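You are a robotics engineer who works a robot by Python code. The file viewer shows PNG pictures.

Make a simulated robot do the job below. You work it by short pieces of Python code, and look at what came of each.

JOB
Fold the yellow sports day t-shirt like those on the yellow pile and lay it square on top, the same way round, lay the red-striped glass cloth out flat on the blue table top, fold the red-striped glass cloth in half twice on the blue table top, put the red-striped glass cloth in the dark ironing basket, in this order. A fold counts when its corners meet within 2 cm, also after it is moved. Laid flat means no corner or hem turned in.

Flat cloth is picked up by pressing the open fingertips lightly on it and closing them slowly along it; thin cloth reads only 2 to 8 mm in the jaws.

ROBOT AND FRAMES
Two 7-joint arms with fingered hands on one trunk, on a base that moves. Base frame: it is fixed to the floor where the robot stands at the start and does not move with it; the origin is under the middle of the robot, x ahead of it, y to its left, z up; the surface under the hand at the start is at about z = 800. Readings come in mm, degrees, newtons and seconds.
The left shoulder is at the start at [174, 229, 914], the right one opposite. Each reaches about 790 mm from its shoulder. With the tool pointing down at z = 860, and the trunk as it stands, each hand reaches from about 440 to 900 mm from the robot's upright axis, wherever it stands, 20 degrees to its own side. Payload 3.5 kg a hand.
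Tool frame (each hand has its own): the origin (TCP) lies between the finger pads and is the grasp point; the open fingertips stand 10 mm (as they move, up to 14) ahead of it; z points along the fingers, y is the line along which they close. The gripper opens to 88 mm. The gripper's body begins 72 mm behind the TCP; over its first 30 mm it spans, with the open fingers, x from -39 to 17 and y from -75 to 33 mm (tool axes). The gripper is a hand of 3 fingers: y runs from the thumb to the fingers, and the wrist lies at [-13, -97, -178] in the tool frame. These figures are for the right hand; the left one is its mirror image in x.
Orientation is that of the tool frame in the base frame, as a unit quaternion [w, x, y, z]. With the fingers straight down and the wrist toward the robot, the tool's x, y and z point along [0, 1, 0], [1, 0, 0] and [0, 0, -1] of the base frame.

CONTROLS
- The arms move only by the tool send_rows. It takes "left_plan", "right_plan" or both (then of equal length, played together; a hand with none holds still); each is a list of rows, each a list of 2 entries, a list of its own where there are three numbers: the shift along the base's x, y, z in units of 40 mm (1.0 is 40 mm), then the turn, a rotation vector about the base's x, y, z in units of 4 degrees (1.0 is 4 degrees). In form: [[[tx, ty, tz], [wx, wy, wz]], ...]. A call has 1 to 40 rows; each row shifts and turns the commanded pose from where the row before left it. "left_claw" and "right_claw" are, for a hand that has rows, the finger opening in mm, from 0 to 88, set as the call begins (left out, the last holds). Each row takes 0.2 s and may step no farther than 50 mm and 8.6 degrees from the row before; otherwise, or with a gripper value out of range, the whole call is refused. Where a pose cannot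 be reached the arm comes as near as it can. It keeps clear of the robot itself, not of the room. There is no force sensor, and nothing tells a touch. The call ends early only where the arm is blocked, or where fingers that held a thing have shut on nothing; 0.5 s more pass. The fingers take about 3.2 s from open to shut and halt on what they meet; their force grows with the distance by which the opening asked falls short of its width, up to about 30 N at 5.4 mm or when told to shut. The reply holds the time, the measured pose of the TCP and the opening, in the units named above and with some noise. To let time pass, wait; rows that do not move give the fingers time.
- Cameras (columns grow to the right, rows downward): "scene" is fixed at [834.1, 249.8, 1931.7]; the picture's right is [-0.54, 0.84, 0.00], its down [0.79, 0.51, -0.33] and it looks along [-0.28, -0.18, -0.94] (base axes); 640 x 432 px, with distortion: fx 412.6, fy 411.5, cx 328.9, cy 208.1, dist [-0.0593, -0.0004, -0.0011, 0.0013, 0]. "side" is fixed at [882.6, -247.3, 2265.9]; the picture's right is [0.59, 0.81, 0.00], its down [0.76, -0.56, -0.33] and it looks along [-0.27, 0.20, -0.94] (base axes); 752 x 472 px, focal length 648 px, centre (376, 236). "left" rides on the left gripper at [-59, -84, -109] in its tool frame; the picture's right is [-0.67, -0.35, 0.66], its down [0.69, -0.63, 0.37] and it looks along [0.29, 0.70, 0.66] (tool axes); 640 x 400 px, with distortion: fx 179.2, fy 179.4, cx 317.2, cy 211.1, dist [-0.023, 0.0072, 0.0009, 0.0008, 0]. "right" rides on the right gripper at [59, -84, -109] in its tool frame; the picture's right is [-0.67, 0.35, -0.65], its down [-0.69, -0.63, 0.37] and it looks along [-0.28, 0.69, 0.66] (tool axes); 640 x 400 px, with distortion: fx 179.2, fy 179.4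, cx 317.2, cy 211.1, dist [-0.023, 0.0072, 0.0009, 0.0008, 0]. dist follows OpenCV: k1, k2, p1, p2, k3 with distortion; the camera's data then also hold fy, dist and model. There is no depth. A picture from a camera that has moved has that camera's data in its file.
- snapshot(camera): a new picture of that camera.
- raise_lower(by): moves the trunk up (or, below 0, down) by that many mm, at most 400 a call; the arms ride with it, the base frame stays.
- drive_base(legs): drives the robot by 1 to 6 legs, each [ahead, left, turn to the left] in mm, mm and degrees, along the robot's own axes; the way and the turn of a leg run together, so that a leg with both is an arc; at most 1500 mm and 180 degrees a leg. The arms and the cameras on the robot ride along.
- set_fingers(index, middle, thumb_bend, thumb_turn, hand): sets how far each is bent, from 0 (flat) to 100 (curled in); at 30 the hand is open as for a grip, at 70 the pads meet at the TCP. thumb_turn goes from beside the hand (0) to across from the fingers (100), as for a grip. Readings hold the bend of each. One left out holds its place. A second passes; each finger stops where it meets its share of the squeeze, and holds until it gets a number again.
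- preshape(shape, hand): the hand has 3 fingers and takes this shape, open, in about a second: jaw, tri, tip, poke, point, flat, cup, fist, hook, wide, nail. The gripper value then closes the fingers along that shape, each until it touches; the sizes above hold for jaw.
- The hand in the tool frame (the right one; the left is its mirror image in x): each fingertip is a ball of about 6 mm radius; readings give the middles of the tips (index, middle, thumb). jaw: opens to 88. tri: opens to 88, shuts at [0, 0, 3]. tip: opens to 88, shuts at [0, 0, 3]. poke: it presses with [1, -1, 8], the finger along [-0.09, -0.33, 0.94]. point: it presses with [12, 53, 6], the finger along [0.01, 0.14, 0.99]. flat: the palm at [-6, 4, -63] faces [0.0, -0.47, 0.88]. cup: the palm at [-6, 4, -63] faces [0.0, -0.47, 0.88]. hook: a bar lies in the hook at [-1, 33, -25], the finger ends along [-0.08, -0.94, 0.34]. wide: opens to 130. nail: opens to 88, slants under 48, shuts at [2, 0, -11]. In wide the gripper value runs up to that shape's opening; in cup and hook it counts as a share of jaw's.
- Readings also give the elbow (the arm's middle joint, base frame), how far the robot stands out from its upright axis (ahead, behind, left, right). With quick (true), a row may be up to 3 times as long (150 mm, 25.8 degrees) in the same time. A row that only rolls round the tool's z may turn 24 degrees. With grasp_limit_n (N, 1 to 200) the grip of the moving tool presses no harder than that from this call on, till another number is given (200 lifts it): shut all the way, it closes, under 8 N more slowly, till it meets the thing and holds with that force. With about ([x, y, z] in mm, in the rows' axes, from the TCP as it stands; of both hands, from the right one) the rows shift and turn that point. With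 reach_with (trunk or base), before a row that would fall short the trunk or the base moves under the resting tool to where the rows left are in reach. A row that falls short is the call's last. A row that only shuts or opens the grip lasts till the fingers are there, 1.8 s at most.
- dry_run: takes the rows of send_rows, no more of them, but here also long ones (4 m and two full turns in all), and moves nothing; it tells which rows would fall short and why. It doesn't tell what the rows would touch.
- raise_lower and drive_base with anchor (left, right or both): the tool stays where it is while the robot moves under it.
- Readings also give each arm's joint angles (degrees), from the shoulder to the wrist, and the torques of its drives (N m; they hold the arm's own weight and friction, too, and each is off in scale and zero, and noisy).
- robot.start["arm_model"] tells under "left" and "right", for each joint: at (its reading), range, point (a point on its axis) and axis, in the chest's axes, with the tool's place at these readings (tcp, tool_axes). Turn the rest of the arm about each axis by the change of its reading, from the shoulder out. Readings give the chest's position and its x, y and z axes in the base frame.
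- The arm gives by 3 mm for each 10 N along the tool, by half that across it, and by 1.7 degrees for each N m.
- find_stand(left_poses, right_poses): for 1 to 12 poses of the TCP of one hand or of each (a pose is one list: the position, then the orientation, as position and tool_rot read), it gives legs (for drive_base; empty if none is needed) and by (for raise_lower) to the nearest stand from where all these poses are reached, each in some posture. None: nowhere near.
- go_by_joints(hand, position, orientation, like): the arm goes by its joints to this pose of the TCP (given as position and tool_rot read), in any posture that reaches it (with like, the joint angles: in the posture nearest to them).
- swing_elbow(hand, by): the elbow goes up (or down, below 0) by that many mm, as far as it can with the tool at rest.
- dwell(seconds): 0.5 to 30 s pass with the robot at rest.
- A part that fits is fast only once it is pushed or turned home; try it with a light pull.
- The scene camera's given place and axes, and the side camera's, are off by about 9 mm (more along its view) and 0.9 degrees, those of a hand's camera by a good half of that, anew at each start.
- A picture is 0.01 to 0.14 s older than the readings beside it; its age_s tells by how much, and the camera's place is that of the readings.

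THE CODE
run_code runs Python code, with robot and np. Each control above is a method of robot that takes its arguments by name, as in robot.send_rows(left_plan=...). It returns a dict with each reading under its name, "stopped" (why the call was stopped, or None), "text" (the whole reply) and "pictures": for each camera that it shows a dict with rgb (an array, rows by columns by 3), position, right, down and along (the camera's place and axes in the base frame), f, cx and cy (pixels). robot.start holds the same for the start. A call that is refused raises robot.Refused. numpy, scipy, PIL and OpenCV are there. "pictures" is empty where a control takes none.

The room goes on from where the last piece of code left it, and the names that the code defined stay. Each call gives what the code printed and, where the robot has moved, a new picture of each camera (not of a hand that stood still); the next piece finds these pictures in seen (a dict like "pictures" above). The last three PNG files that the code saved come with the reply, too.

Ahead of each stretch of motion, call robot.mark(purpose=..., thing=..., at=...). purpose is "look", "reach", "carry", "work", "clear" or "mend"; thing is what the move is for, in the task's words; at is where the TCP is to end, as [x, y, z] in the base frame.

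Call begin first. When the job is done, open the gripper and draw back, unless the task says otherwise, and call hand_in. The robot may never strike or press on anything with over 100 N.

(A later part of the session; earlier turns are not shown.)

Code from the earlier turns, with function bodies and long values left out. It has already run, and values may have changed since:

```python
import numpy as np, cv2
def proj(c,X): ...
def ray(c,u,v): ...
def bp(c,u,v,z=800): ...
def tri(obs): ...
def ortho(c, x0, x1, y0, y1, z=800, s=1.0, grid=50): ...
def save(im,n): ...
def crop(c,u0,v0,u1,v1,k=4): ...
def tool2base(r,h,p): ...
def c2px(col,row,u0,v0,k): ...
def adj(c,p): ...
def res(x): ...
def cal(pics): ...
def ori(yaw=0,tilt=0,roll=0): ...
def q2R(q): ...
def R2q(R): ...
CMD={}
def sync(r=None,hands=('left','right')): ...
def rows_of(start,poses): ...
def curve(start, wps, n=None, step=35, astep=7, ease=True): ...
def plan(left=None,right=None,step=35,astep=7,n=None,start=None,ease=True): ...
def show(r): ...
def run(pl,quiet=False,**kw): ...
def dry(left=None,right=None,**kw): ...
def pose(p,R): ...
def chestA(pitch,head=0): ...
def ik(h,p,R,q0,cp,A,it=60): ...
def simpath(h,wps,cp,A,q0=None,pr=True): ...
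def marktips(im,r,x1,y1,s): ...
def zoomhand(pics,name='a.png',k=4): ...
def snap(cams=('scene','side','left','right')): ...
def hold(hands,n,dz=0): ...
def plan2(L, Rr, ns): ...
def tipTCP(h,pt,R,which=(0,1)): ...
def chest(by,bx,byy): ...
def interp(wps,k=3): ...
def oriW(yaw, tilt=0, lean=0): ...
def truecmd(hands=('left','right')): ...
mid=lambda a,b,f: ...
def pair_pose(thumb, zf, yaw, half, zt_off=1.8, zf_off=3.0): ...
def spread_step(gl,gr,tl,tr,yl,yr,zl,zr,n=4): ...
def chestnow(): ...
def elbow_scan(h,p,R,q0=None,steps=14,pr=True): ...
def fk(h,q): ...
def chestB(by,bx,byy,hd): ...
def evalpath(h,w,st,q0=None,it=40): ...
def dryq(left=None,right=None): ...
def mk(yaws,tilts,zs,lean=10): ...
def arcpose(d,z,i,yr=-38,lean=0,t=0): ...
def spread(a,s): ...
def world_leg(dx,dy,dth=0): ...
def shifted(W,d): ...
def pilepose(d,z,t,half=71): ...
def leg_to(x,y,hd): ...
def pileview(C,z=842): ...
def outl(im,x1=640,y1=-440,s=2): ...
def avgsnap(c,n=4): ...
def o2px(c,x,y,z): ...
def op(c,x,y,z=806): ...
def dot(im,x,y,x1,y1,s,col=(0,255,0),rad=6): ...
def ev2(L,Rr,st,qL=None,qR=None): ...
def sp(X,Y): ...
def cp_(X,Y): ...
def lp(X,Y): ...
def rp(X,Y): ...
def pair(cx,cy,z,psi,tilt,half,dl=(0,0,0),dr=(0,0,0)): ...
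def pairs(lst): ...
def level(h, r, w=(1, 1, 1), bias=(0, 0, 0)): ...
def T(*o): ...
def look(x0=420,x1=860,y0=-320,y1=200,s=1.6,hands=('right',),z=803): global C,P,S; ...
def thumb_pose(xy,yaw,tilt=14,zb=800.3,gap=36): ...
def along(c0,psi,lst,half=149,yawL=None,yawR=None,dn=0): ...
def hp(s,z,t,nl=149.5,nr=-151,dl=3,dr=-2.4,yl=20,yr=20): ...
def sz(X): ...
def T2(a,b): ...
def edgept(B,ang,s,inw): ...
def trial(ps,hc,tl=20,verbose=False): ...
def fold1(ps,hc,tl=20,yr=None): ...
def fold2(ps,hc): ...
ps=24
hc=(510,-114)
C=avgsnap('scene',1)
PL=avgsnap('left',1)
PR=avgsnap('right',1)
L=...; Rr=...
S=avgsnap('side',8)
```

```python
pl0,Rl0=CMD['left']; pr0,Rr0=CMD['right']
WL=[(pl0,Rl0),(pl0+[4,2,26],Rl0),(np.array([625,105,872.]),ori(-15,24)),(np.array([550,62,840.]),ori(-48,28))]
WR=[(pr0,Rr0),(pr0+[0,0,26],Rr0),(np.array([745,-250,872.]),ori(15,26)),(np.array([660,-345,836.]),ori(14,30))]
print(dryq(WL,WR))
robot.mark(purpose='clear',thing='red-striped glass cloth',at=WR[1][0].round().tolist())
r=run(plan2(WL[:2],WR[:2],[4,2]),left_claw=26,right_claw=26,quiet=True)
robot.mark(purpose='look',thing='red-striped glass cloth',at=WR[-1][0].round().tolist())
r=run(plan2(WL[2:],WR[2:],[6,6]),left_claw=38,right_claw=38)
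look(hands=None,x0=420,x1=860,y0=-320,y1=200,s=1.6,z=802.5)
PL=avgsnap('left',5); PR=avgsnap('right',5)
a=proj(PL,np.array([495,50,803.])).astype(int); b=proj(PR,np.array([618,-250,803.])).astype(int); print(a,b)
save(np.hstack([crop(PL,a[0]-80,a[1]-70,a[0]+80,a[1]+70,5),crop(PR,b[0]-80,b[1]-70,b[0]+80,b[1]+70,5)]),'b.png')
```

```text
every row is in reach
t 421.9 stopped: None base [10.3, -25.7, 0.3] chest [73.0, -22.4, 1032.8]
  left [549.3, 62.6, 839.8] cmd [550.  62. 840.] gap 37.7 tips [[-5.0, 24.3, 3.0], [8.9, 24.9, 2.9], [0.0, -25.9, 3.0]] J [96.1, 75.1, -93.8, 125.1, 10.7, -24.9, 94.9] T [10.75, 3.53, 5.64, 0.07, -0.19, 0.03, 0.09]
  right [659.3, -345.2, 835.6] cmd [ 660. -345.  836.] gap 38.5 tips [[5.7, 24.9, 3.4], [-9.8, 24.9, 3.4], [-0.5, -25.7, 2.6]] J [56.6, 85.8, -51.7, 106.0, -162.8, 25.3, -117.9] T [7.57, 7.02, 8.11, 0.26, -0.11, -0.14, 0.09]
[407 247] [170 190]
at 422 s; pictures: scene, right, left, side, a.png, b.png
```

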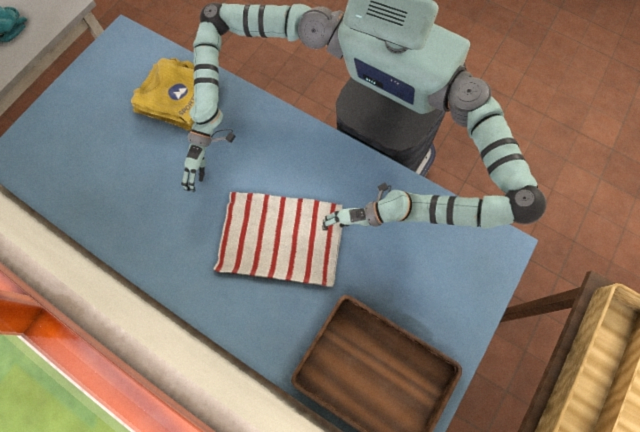

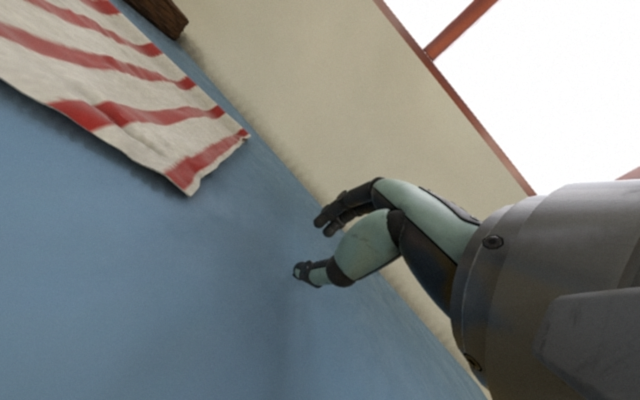

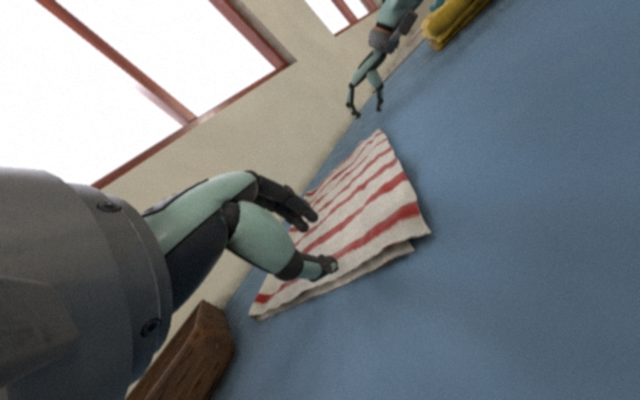

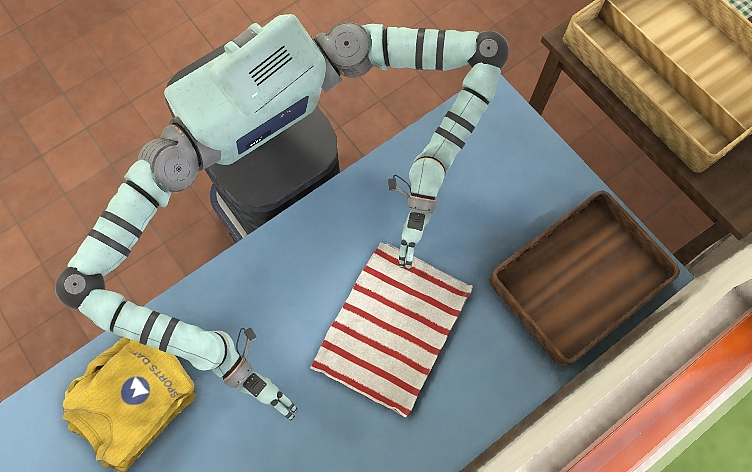

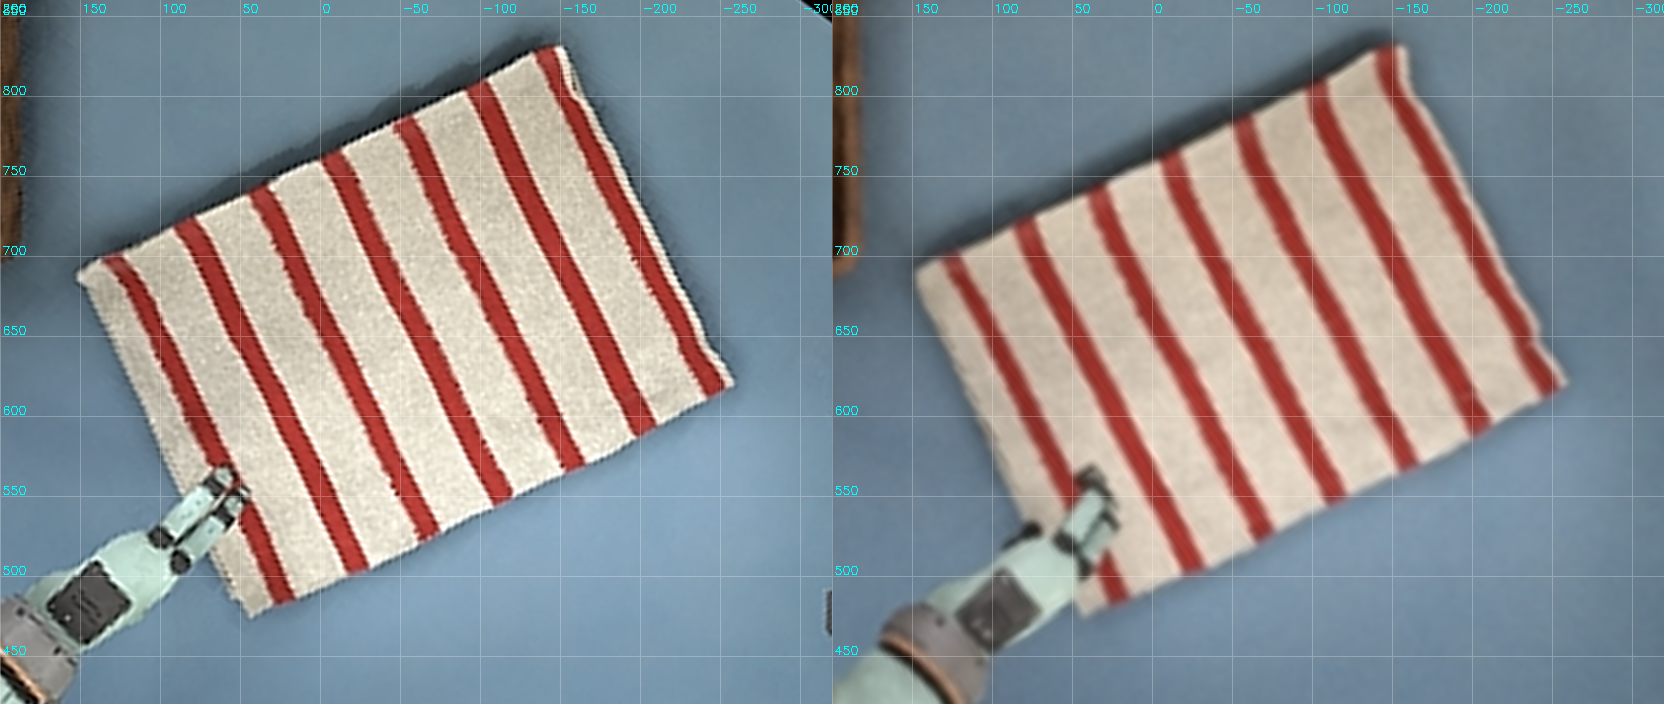

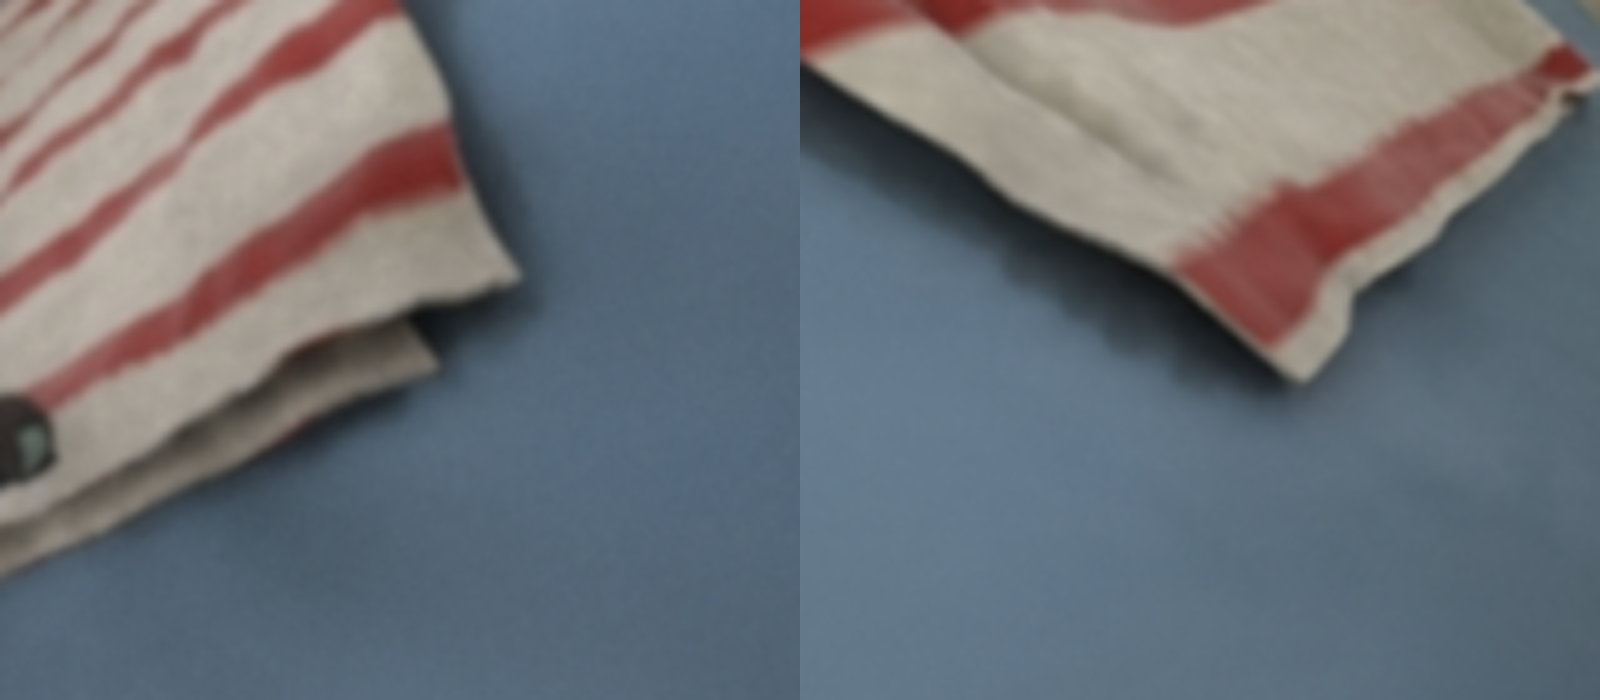

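```python
save(crop(PL,235,200,445,340,8),'a.png')
save(crop(PR,0,40,270,220,6),'b.png')
S=avgsnap('side',8)
g=ortho(S,450,850,-290,170,z=803,s=3,grid=0).astype(float)
m=g[...,1]; lo,hi=150,245
save(np.clip((g-lo)/(hi-lo)*255,0,255).astype(np.uint8),'c.png')
print('TL',tri([(PL,327+522/5,177+277/5),(S,*proj(S,np.array([473.5,44,802.5])))]))
print('BL',tri([(PL,327+440/5,177+370/5),(S,*proj(S,np.array([486,56.5,802.5])))]))
```

```text
TL (array([476.05933122,  43.71715242, 808.13570263]), [1.3106049275177307, 1.310604927517823])
BL (array([486.79319074,  55.58581769, 806.04819556]), [0.231545647671555, 0.23154564767148655])
at 422 s; pictures: a.png, b.png, c.png
```

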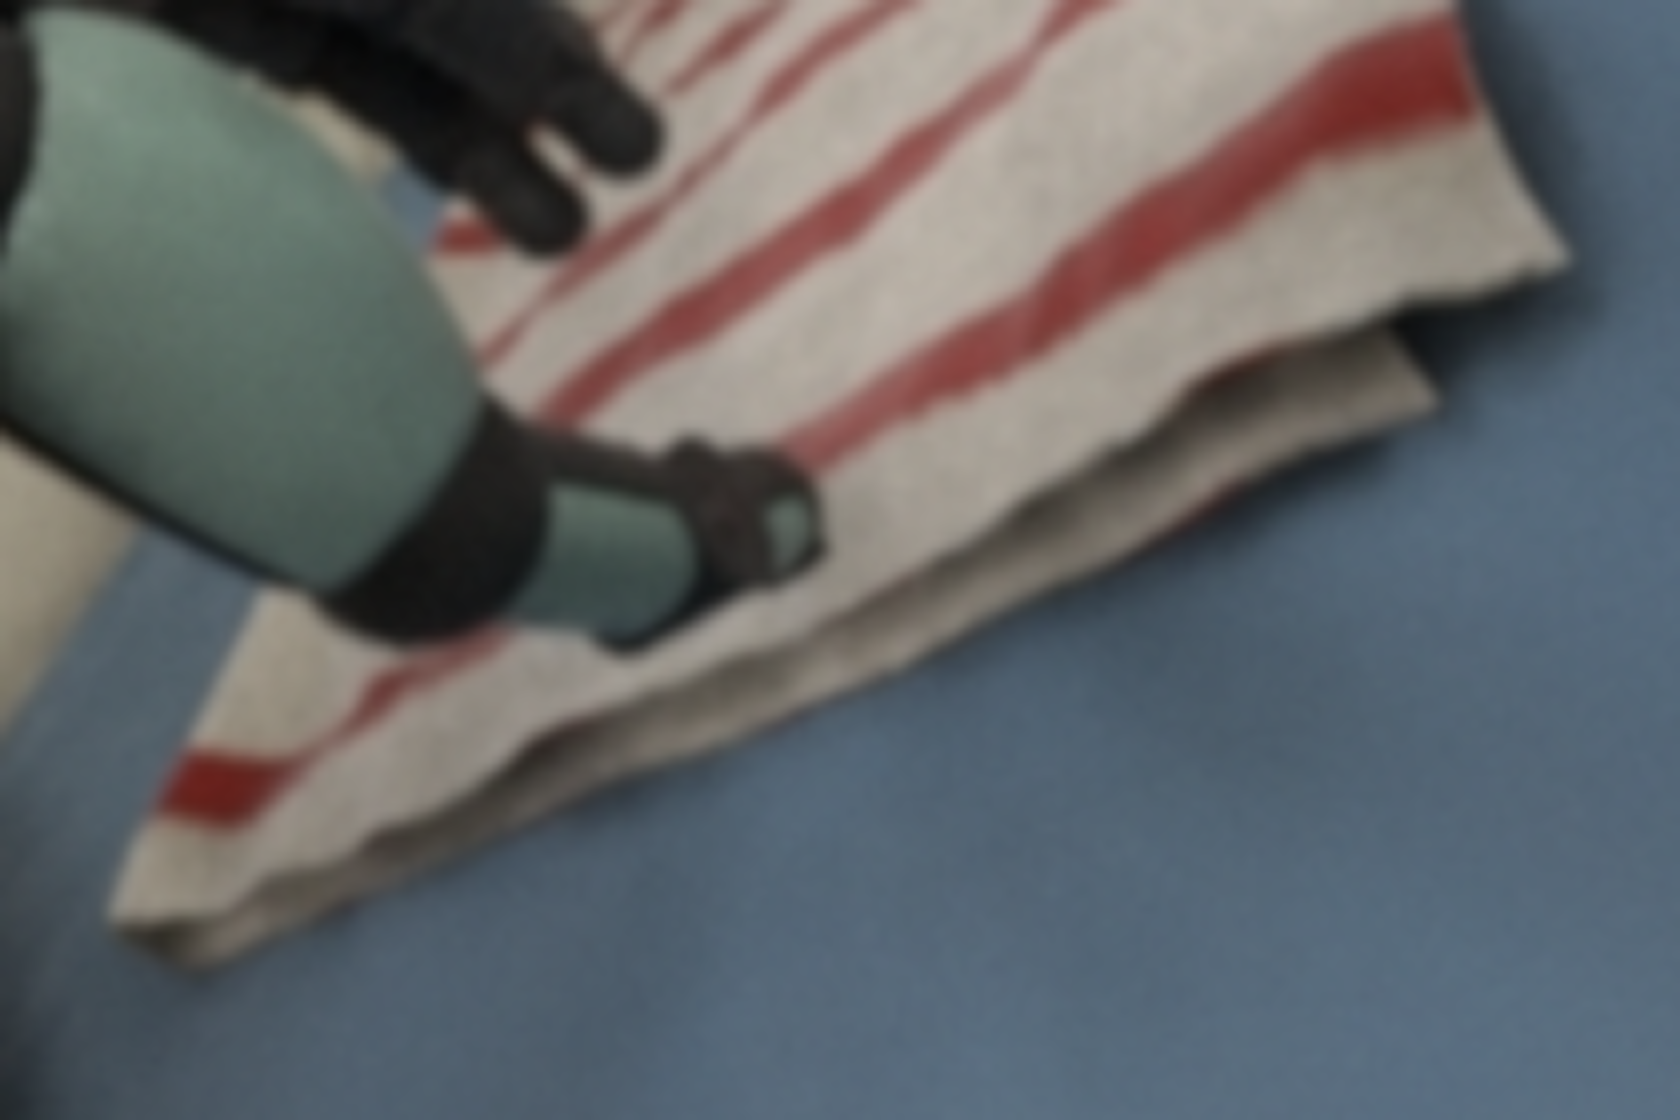

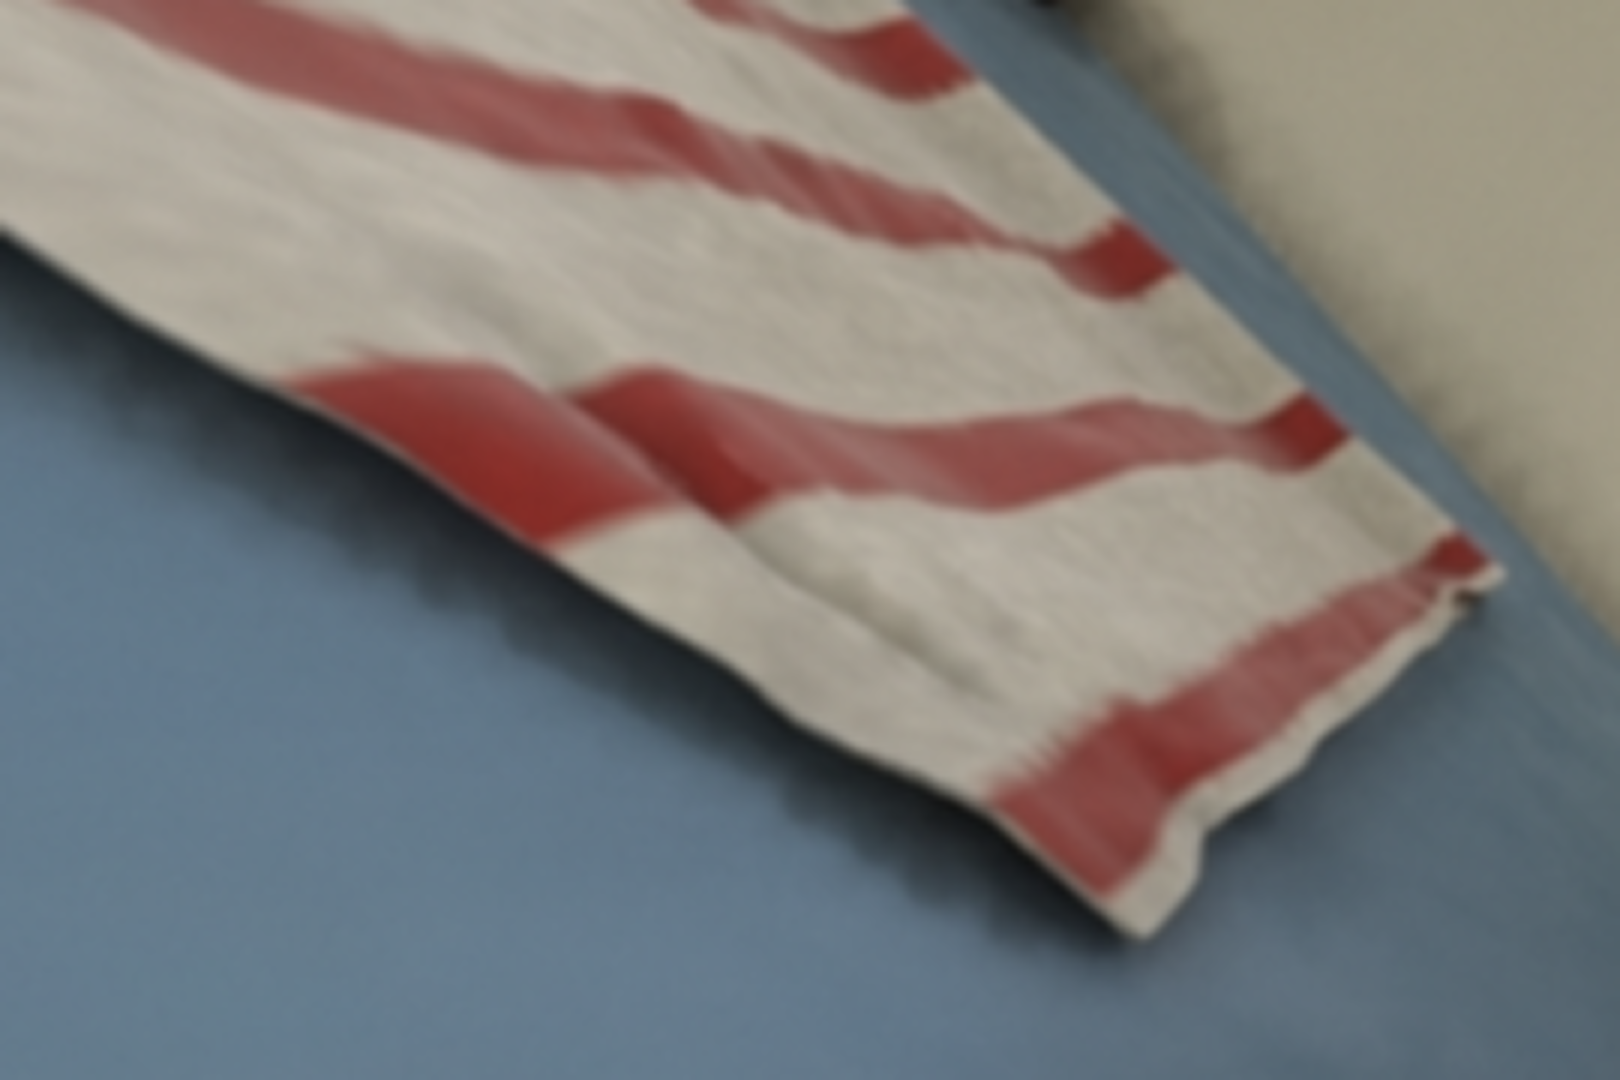

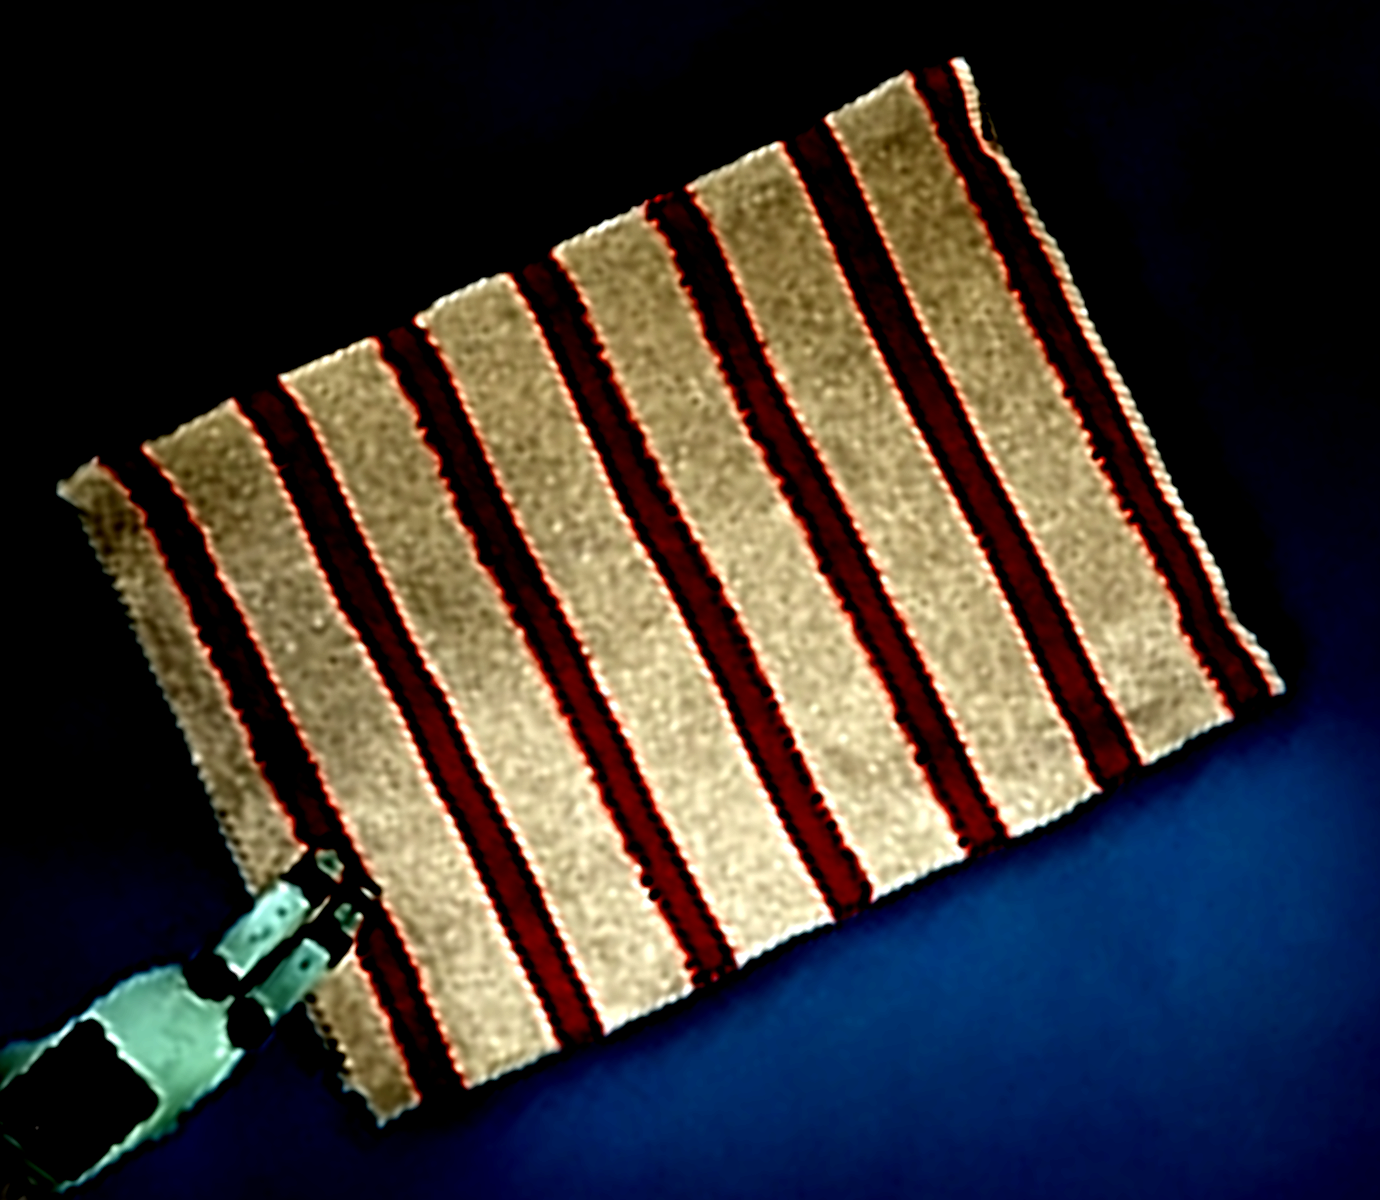

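```python
U=np.array([np.cos(np.radians(26)),np.sin(np.radians(26)),0]); N=np.array([-U[1],U[0],0]); O=np.array([476,43.7,0])
def uvz(X): return np.round([(X-O)@U,(X-O)@N,X[2]],1)
ap=tri([(PL,235+110/8,200+915/8),(S,*proj(S,np.array([850-490/3,170-58/3,803.]))),(C,*proj(C,np.array([691,149,802.5])))]); print('apex',uvz(ap[0]),ap[1])
# edge profiles: intersect rays with the vertical plane of the edge
def onplane(c,u_,v_,n0):
    d=ray(c,u_,v_); t=(n0-(c['position']-O)@N)/(d@N); return uvz(c['position']+t*d)
top=[(1570,265),(1410,300),(1195,385),(1150,432),(1020,500),(850,605),(720,660),(620,700),(530,750),(450,810),(365,845),(245,895),(190,922),(110,915)]
bot=[(1437,405),(1290,460),(1130,555),(1000,620),(850,690),(650,770),(520,830),(340,905),(205,975),(150,945)]
print('top',[onplane(PL,235+a/8,200+b/8,0.5).tolist() for a,b in top])
print('bot',[onplane(PL,235+a/8,200+b/8,5.5).tolist() for a,b in bot])
print('bot z802',[uvz(bp(PL,235+a/8,200+b/8,802)).tolist() for a,b in bot])
apr=tri([(PR,1505/6,40+575/6),(S,*proj(S,np.array([850-60/3,170-965/3,803.])))]); print('apexR',uvz(apr[0]),apr[1])
tr=tri([(PR,1140/6,40+940/6),(S,*proj(S,np.array([850-690/3,170-1285/3,803.])))]); print('TR',uvz(tr[0]),tr[1])
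```

```text
apex [238.1  -1.6 815.8] [3.9409719604894247, 2.387778324504466, 3.995302861504431]
top [[1.6, 0.5, 807.7], [12.0, 0.5, 811.8], [29.9, 0.5, 814.3], [36.2, 0.5, 812.1], [50.6, 0.5, 812.0], [74.1, 0.5, 810.0], [92.1, 0.5, 811.3], [107.3, 0.5, 812.7], [124.8, 0.5, 812.2], [145.3, 0.5, 809.4], [163.7, 0.5, 810.5], [193.4, 0.5, 812.2], [209.9, 0.5, 812.4], [221.2, 0.5, 820.7]]
bot [[14.8, 5.5, 806.1], [26.7, 5.5, 807.5], [44.0, 5.5, 805.5], [59.2, 5.5, 805.0], [78.7, 5.5, 804.9], [107.9, 5.5, 806.5], [132.0, 5.5, 806.6], [170.7, 5.5, 807.9], [210.7, 5.5, 806.7], [210.5, 5.5, 816.6]]
bot z802 [[16.3, 1.6, 802.0], [29.5, 0.2, 802.0], [46.4, 2.2, 802.0], [61.7, 2.7, 802.0], [81.8, 2.8, 802.0], [114.3, 1.2, 802.0], [139.7, 1.1, 802.0], [183.4, -0.2, 802.0], [222.8, 1.0, 802.0], [252.7, -10.1, 802.0]]
apexR [ 232.5 -332.3  816.8] [0.4696419100150741, 0.46964191001502026]
TR [  -2.1 -335.9  808.2] [0.9102407942071207, 0.9102407942071261]
at 422 s; pictures: none, as the robot has not moved
```

```python
S1=S; TR1=tr[0].copy(); APR1=apr[0].copy(); APL1=ap[0].copy()
pT=np.array([499.9,14.9,0]); RT=ori(-66.7,0,7)
WL=[(pT+[0,0,826],RT)]
WR=[(np.array([655,-222,862.]),ori(24,0,-5))]
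print(dryq(WL+[(pT+[0,0,808.4],RT),(np.array([620,91,845.]),ori(-30,8))],WR*3))
robot.mark(purpose='mend',thing='red-striped glass cloth',at=WL[0][0].round().tolist())
r=run(plan2(WL,WR,[7]),left_claw=32,right_claw=36)
PL=avgsnap('left',5)
im=np.hstack([ortho(PL,450,560,-40,80,z=zz,s=6,grid=10) for zz in (803,809)])
for k in (0,1):
    for t in r['left_fingertips']:
        X=np.array(r['left_position'])+q2R(r['left_tool_rot']).apply(t); cv2.circle(im,(int((80-X[1])*6)+720*k,int((560-X[0])*6)),8,(0,255,0),2)
save(im,'b.png')
S=avgsnap('side',4); C=avgsnap('scene',4)
im=np.hstack([ortho(c,450,560,-40,80,z=808,s=6,grid=10) for c in (S1,S)])
for k in (0,1):
    for t in r['left_fingertips']:
        X=np.array(r['left_position'])+q2R(r['left_tool_rot']).apply(t); cv2.circle(im,(int((80-X[1])*6)+720*k,int((560-X[0])*6)),8,(0,255,0),2)
save(im,'a.png')
```

```text
every row is in reach
t 424.6 stopped: None base [10.3, -25.7, 0.3] chest [73.7, -22.2, 1033.3]
  left [499.3, 15.6, 826.5] cmd [499.9  14.9 826. ] gap 30.0 tips [[-3.9, 21.2, 3.9], [8.6, 21.9, 4.0], [0.6, -21.8, 2.9]] J [141.0, 48.3, -133.2, 120.9, 46.2, -12.8, 73.8] T [12.1, 2.77, 3.68, -1.65, -0.02, 0.04, 0.04]
  right [656.3, -222.5, 861.9] cmd [ 655. -222.  862.] gap 37.4 tips [[3.8, 23.7, 2.7], [-9.2, 23.9, 2.7], [0.5, -25.1, 2.2]] J [96.0, 69.6, -75.4, 97.9, -125.2, 63.4, -164.5] T [11.05, 3.21, 8.14, -0.68, -0.08, -0.28, -0.04]
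at 425 s; pictures: scene, right, left, side, b.png, a.png
```

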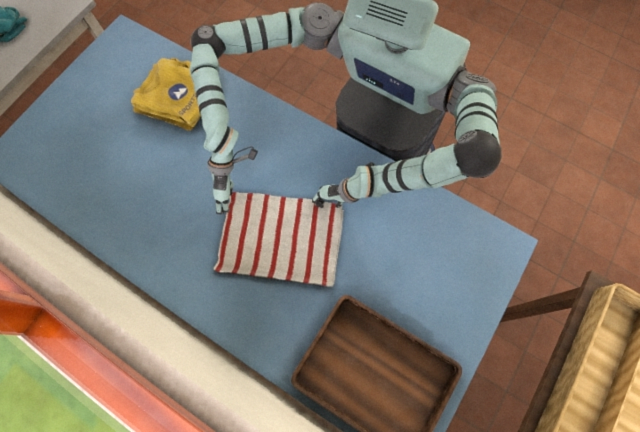

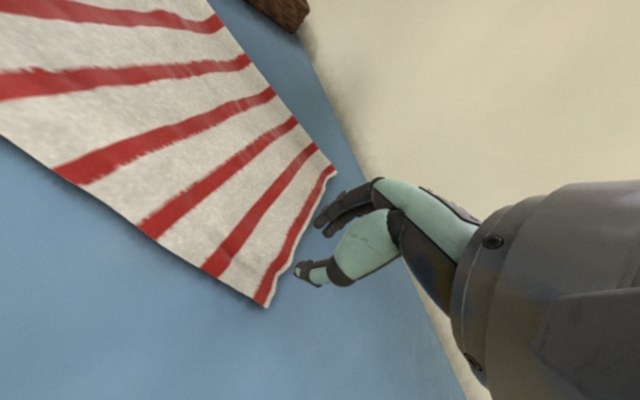

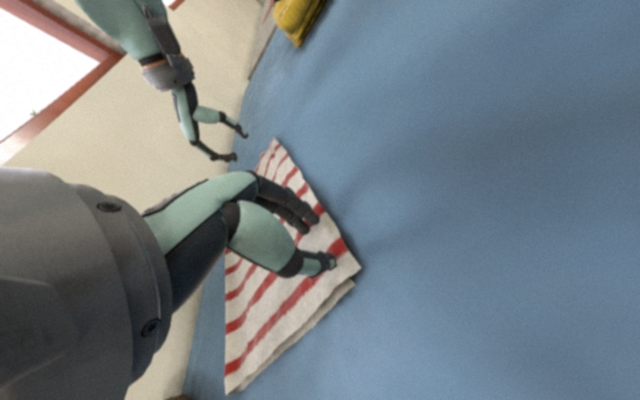

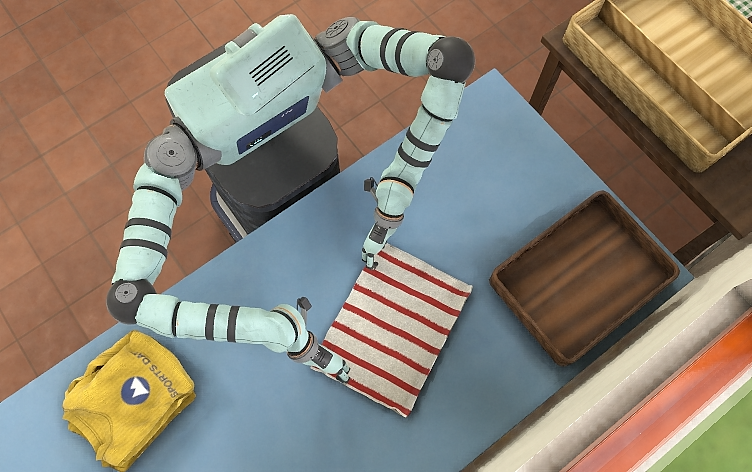

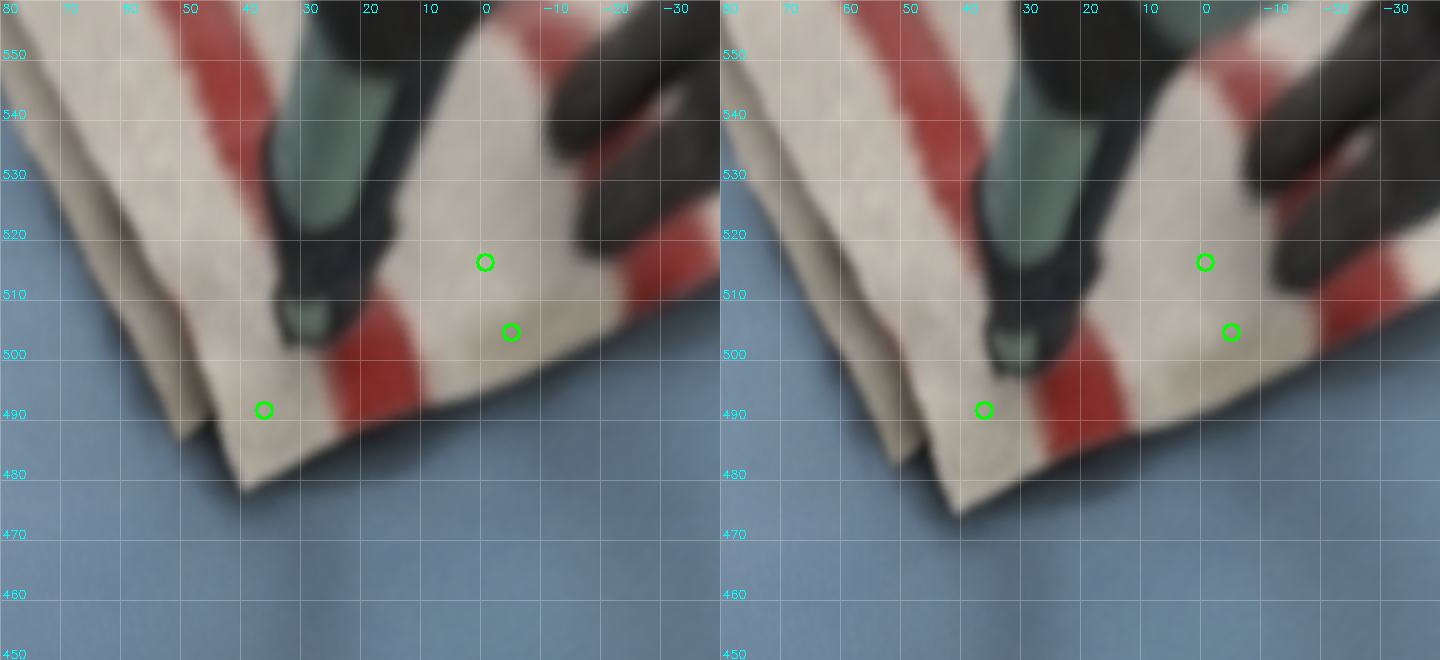

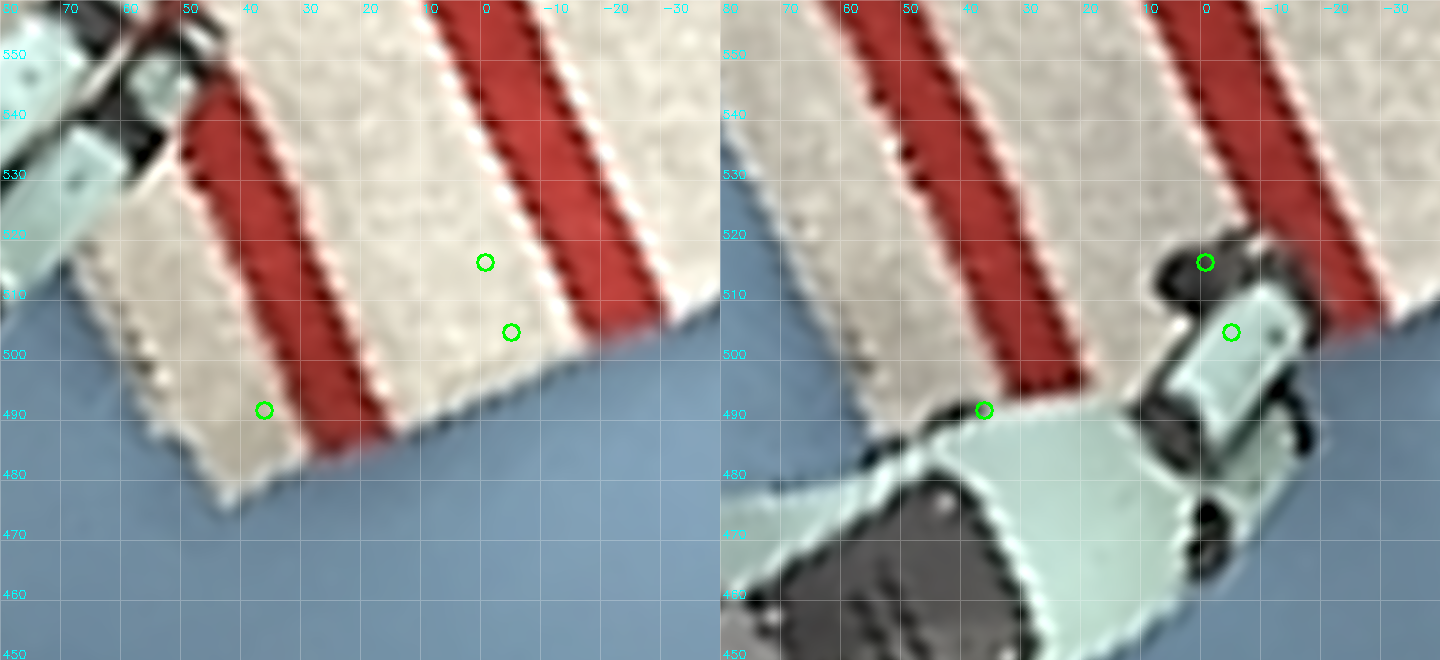

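```python
pT=np.array([499.9,14.9,0])-3.5*N-0.3*U
r=run(plan2([(pT+[0,0,814],RT),(pT+[0,0,808.4],RT)],None,[2,2]))
r=run(hold(('left',),7),left_claw=0)
look(hands=None,x0=420,x1=860,y0=-320,y1=200,s=1.6,z=803)
PL=avgsnap('left',3); save(crop(PL,260,170,420,330,6),'b.png')
```

```text
t 425.8 stopped: None base [10.3, -25.7, 0.3] chest [72.7, -22.3, 1033.3]
  left [500.8, 11.9, 811.7] cmd [501.2  11.6 808.4] gap 30.0 tips [[-4.8, 22.1, 3.7], [8.6, 21.9, 4.0], [-0.5, -22.5, 3.6]] J [137.7, 47.3, -132.0, 119.7, 40.8, -14.2, 78.7] T [10.36, 1.1, 1.69, -1.46, 0.07, -0.24, -0.04]
  right [656.0, -222.1, 861.7] cmd [ 655. -222.  862.] gap 37.4 tips [[3.8, 23.7, 2.7], [-9.2, 23.9, 2.7], [0.5, -25.1, 2.2]] J [95.9, 69.5, -75.5, 97.8, -125.3, 63.3, -164.5] T [10.71, 3.31, 8.08, -0.44, -0.14, -0.24, -0.02]
t 428.8 stopped: None base [10.3, -25.7, 0.3] chest [73.3, -22.3, 1033.1]
  left [501.1, 12.0, 811.1] cmd [501.2  11.6 808.4] gap 0.0 tips [[-5.1, 6.8, 2.2], [10.4, 1.2, 4.6], [-0.9, -5.1, 2.5]] J [137.7, 47.3, -131.9, 119.9, 40.8, -14.6, 78.8] T [9.54, 1.42, 2.32, -0.09, 0.18, 0.22, 0.07]
  right [656.2, -222.1, 861.8] cmd [ 655. -222.  862.] gap 37.4 tips [[3.8, 23.7, 2.7], [-9.2, 23.9, 2.7], [0.5, -25.1, 2.2]] J [96.0, 69.5, -75.4, 97.9, -125.3, 63.4, -164.4] T [10.77, 3.62, 7.94, -0.28, -0.12, -0.26, 0.01]
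at 429 s; pictures: scene, left, side, a.png, b.png
```

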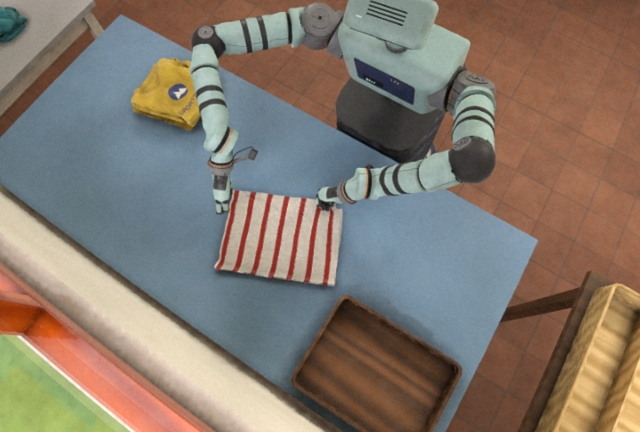

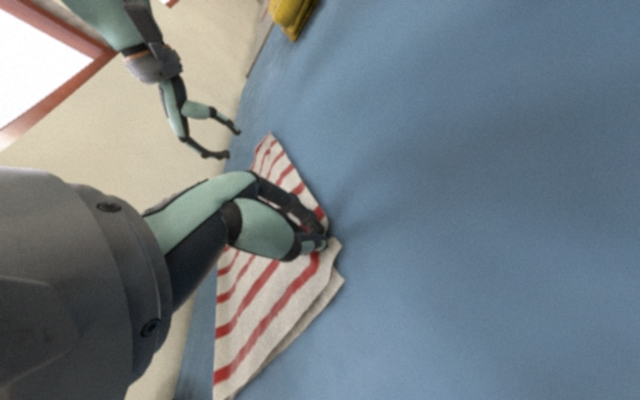

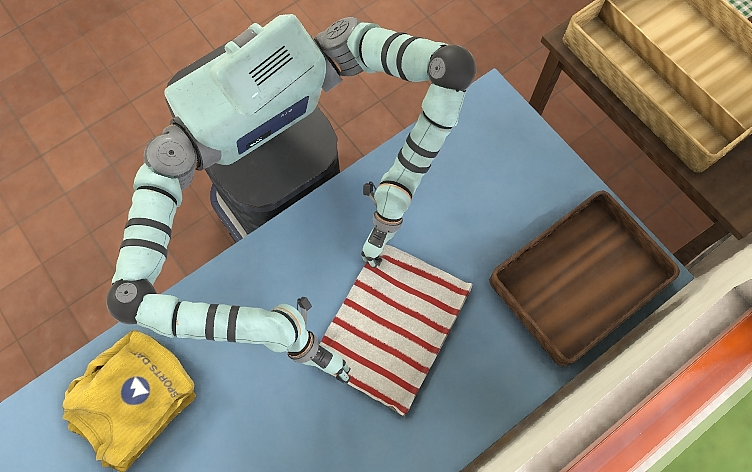

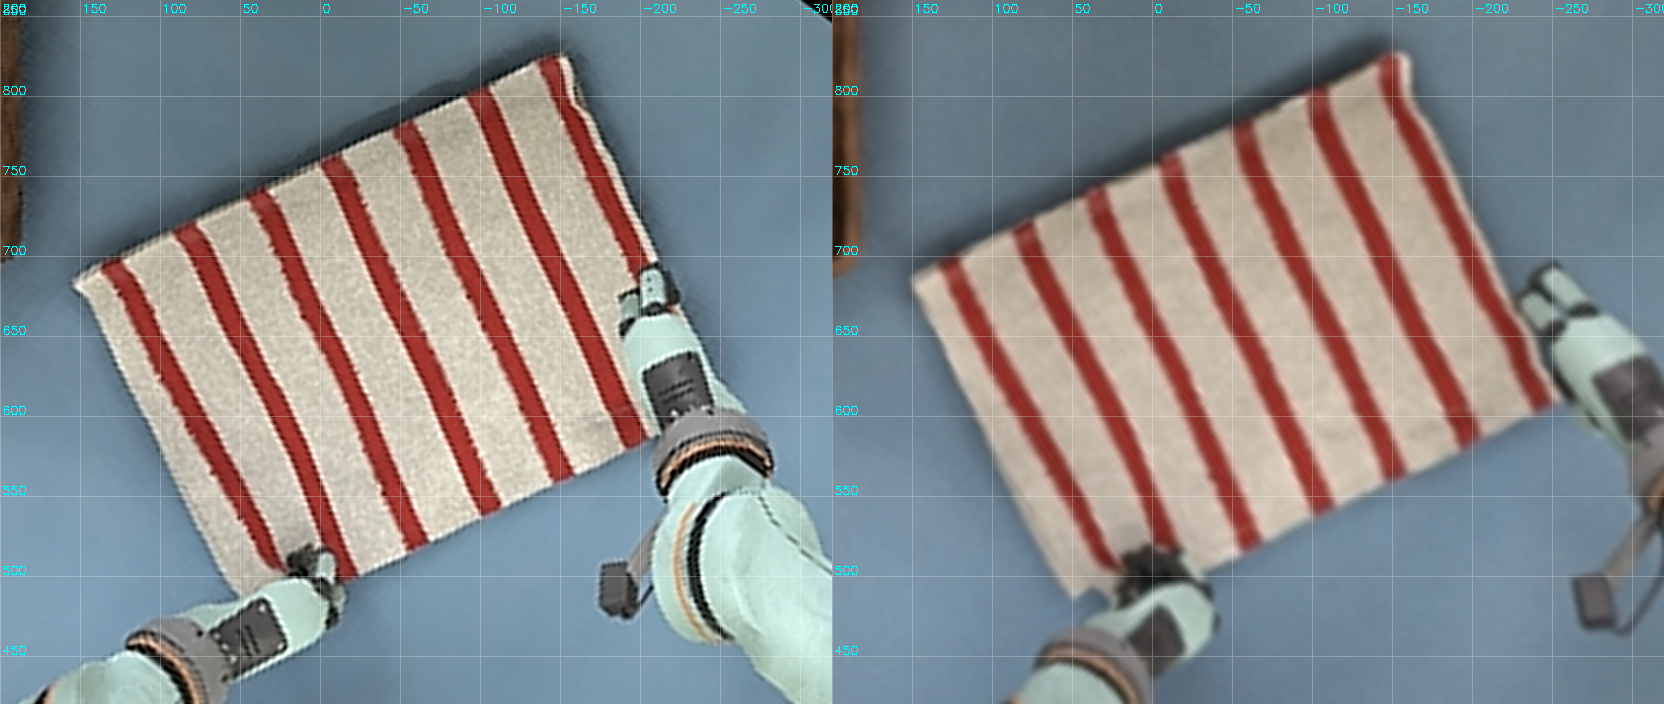

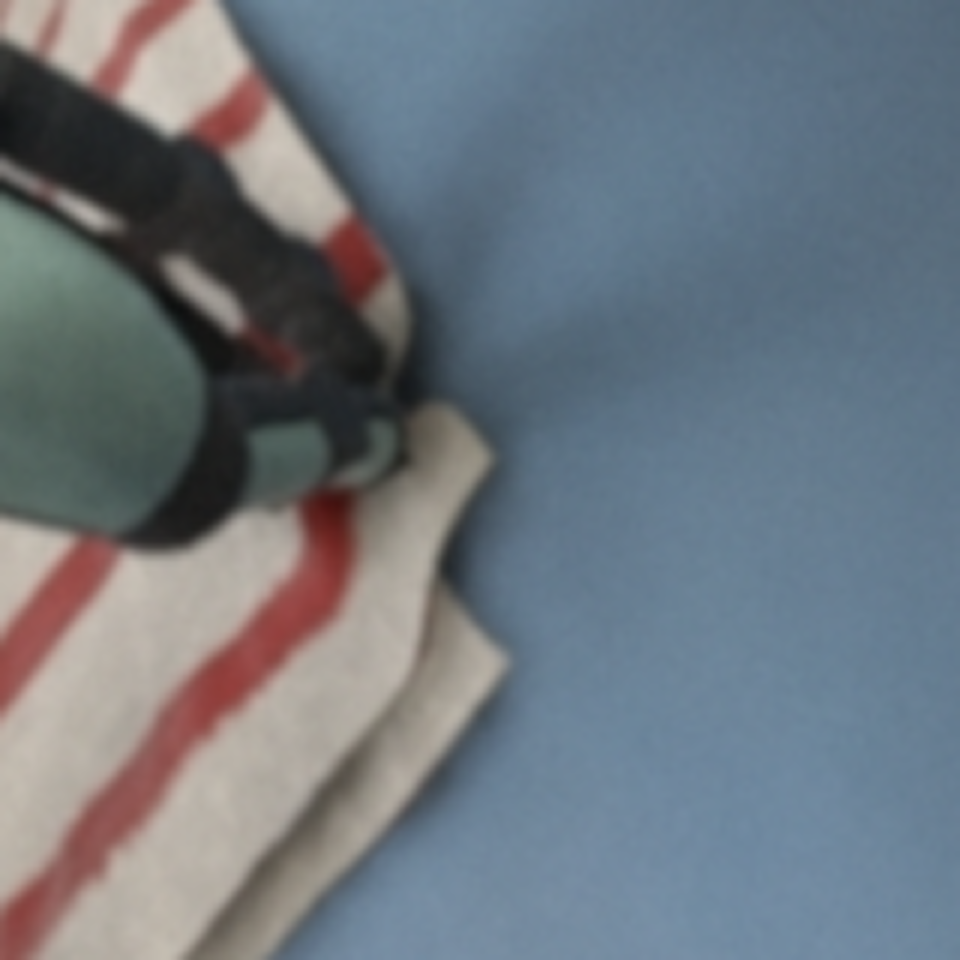

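```python
p0=CMD['left'][0].copy()
robot.mark(purpose='mend',thing='red-striped glass cloth',at=[620,91,850])
r=run(plan2([(p0+[0,0,14],RT),(p0+[18,14,40],ori(-62,3,4))],None,[2,2]))
PL=avgsnap('left',3); save(crop(PL,220,130,460,370,4),'b.png')
```

```text
t 430.2 stopped: None base [10.3, -25.7, 0.3] chest [73.6, -22.1, 1033.1]
  left [518.9, 26.6, 849.8] cmd [519.2  25.6 848.4] gap 0.0 tips [[-5.8, 8.3, 2.1], [8.5, -2.7, 2.1], [-2.8, -3.2, 2.7]] J [145.0, 50.1, -137.5, 118.5, 44.0, -5.7, 77.6] T [12.67, 1.53, 3.31, -2.3, 0.09, 0.13, 0.04]
  right [656.3, -222.0, 861.8] cmd [ 655. -222.  862.] gap 37.4 tips [[3.8, 23.7, 2.7], [-9.2, 23.9, 2.7], [0.5, -25.1, 2.2]] J [96.0, 69.6, -75.4, 97.9, -125.3, 63.4, -164.4] T [10.81, 3.27, 8.02, -0.41, -0.13, -0.27, 0.01]
at 430 s; pictures: scene, left, side, b.png
```

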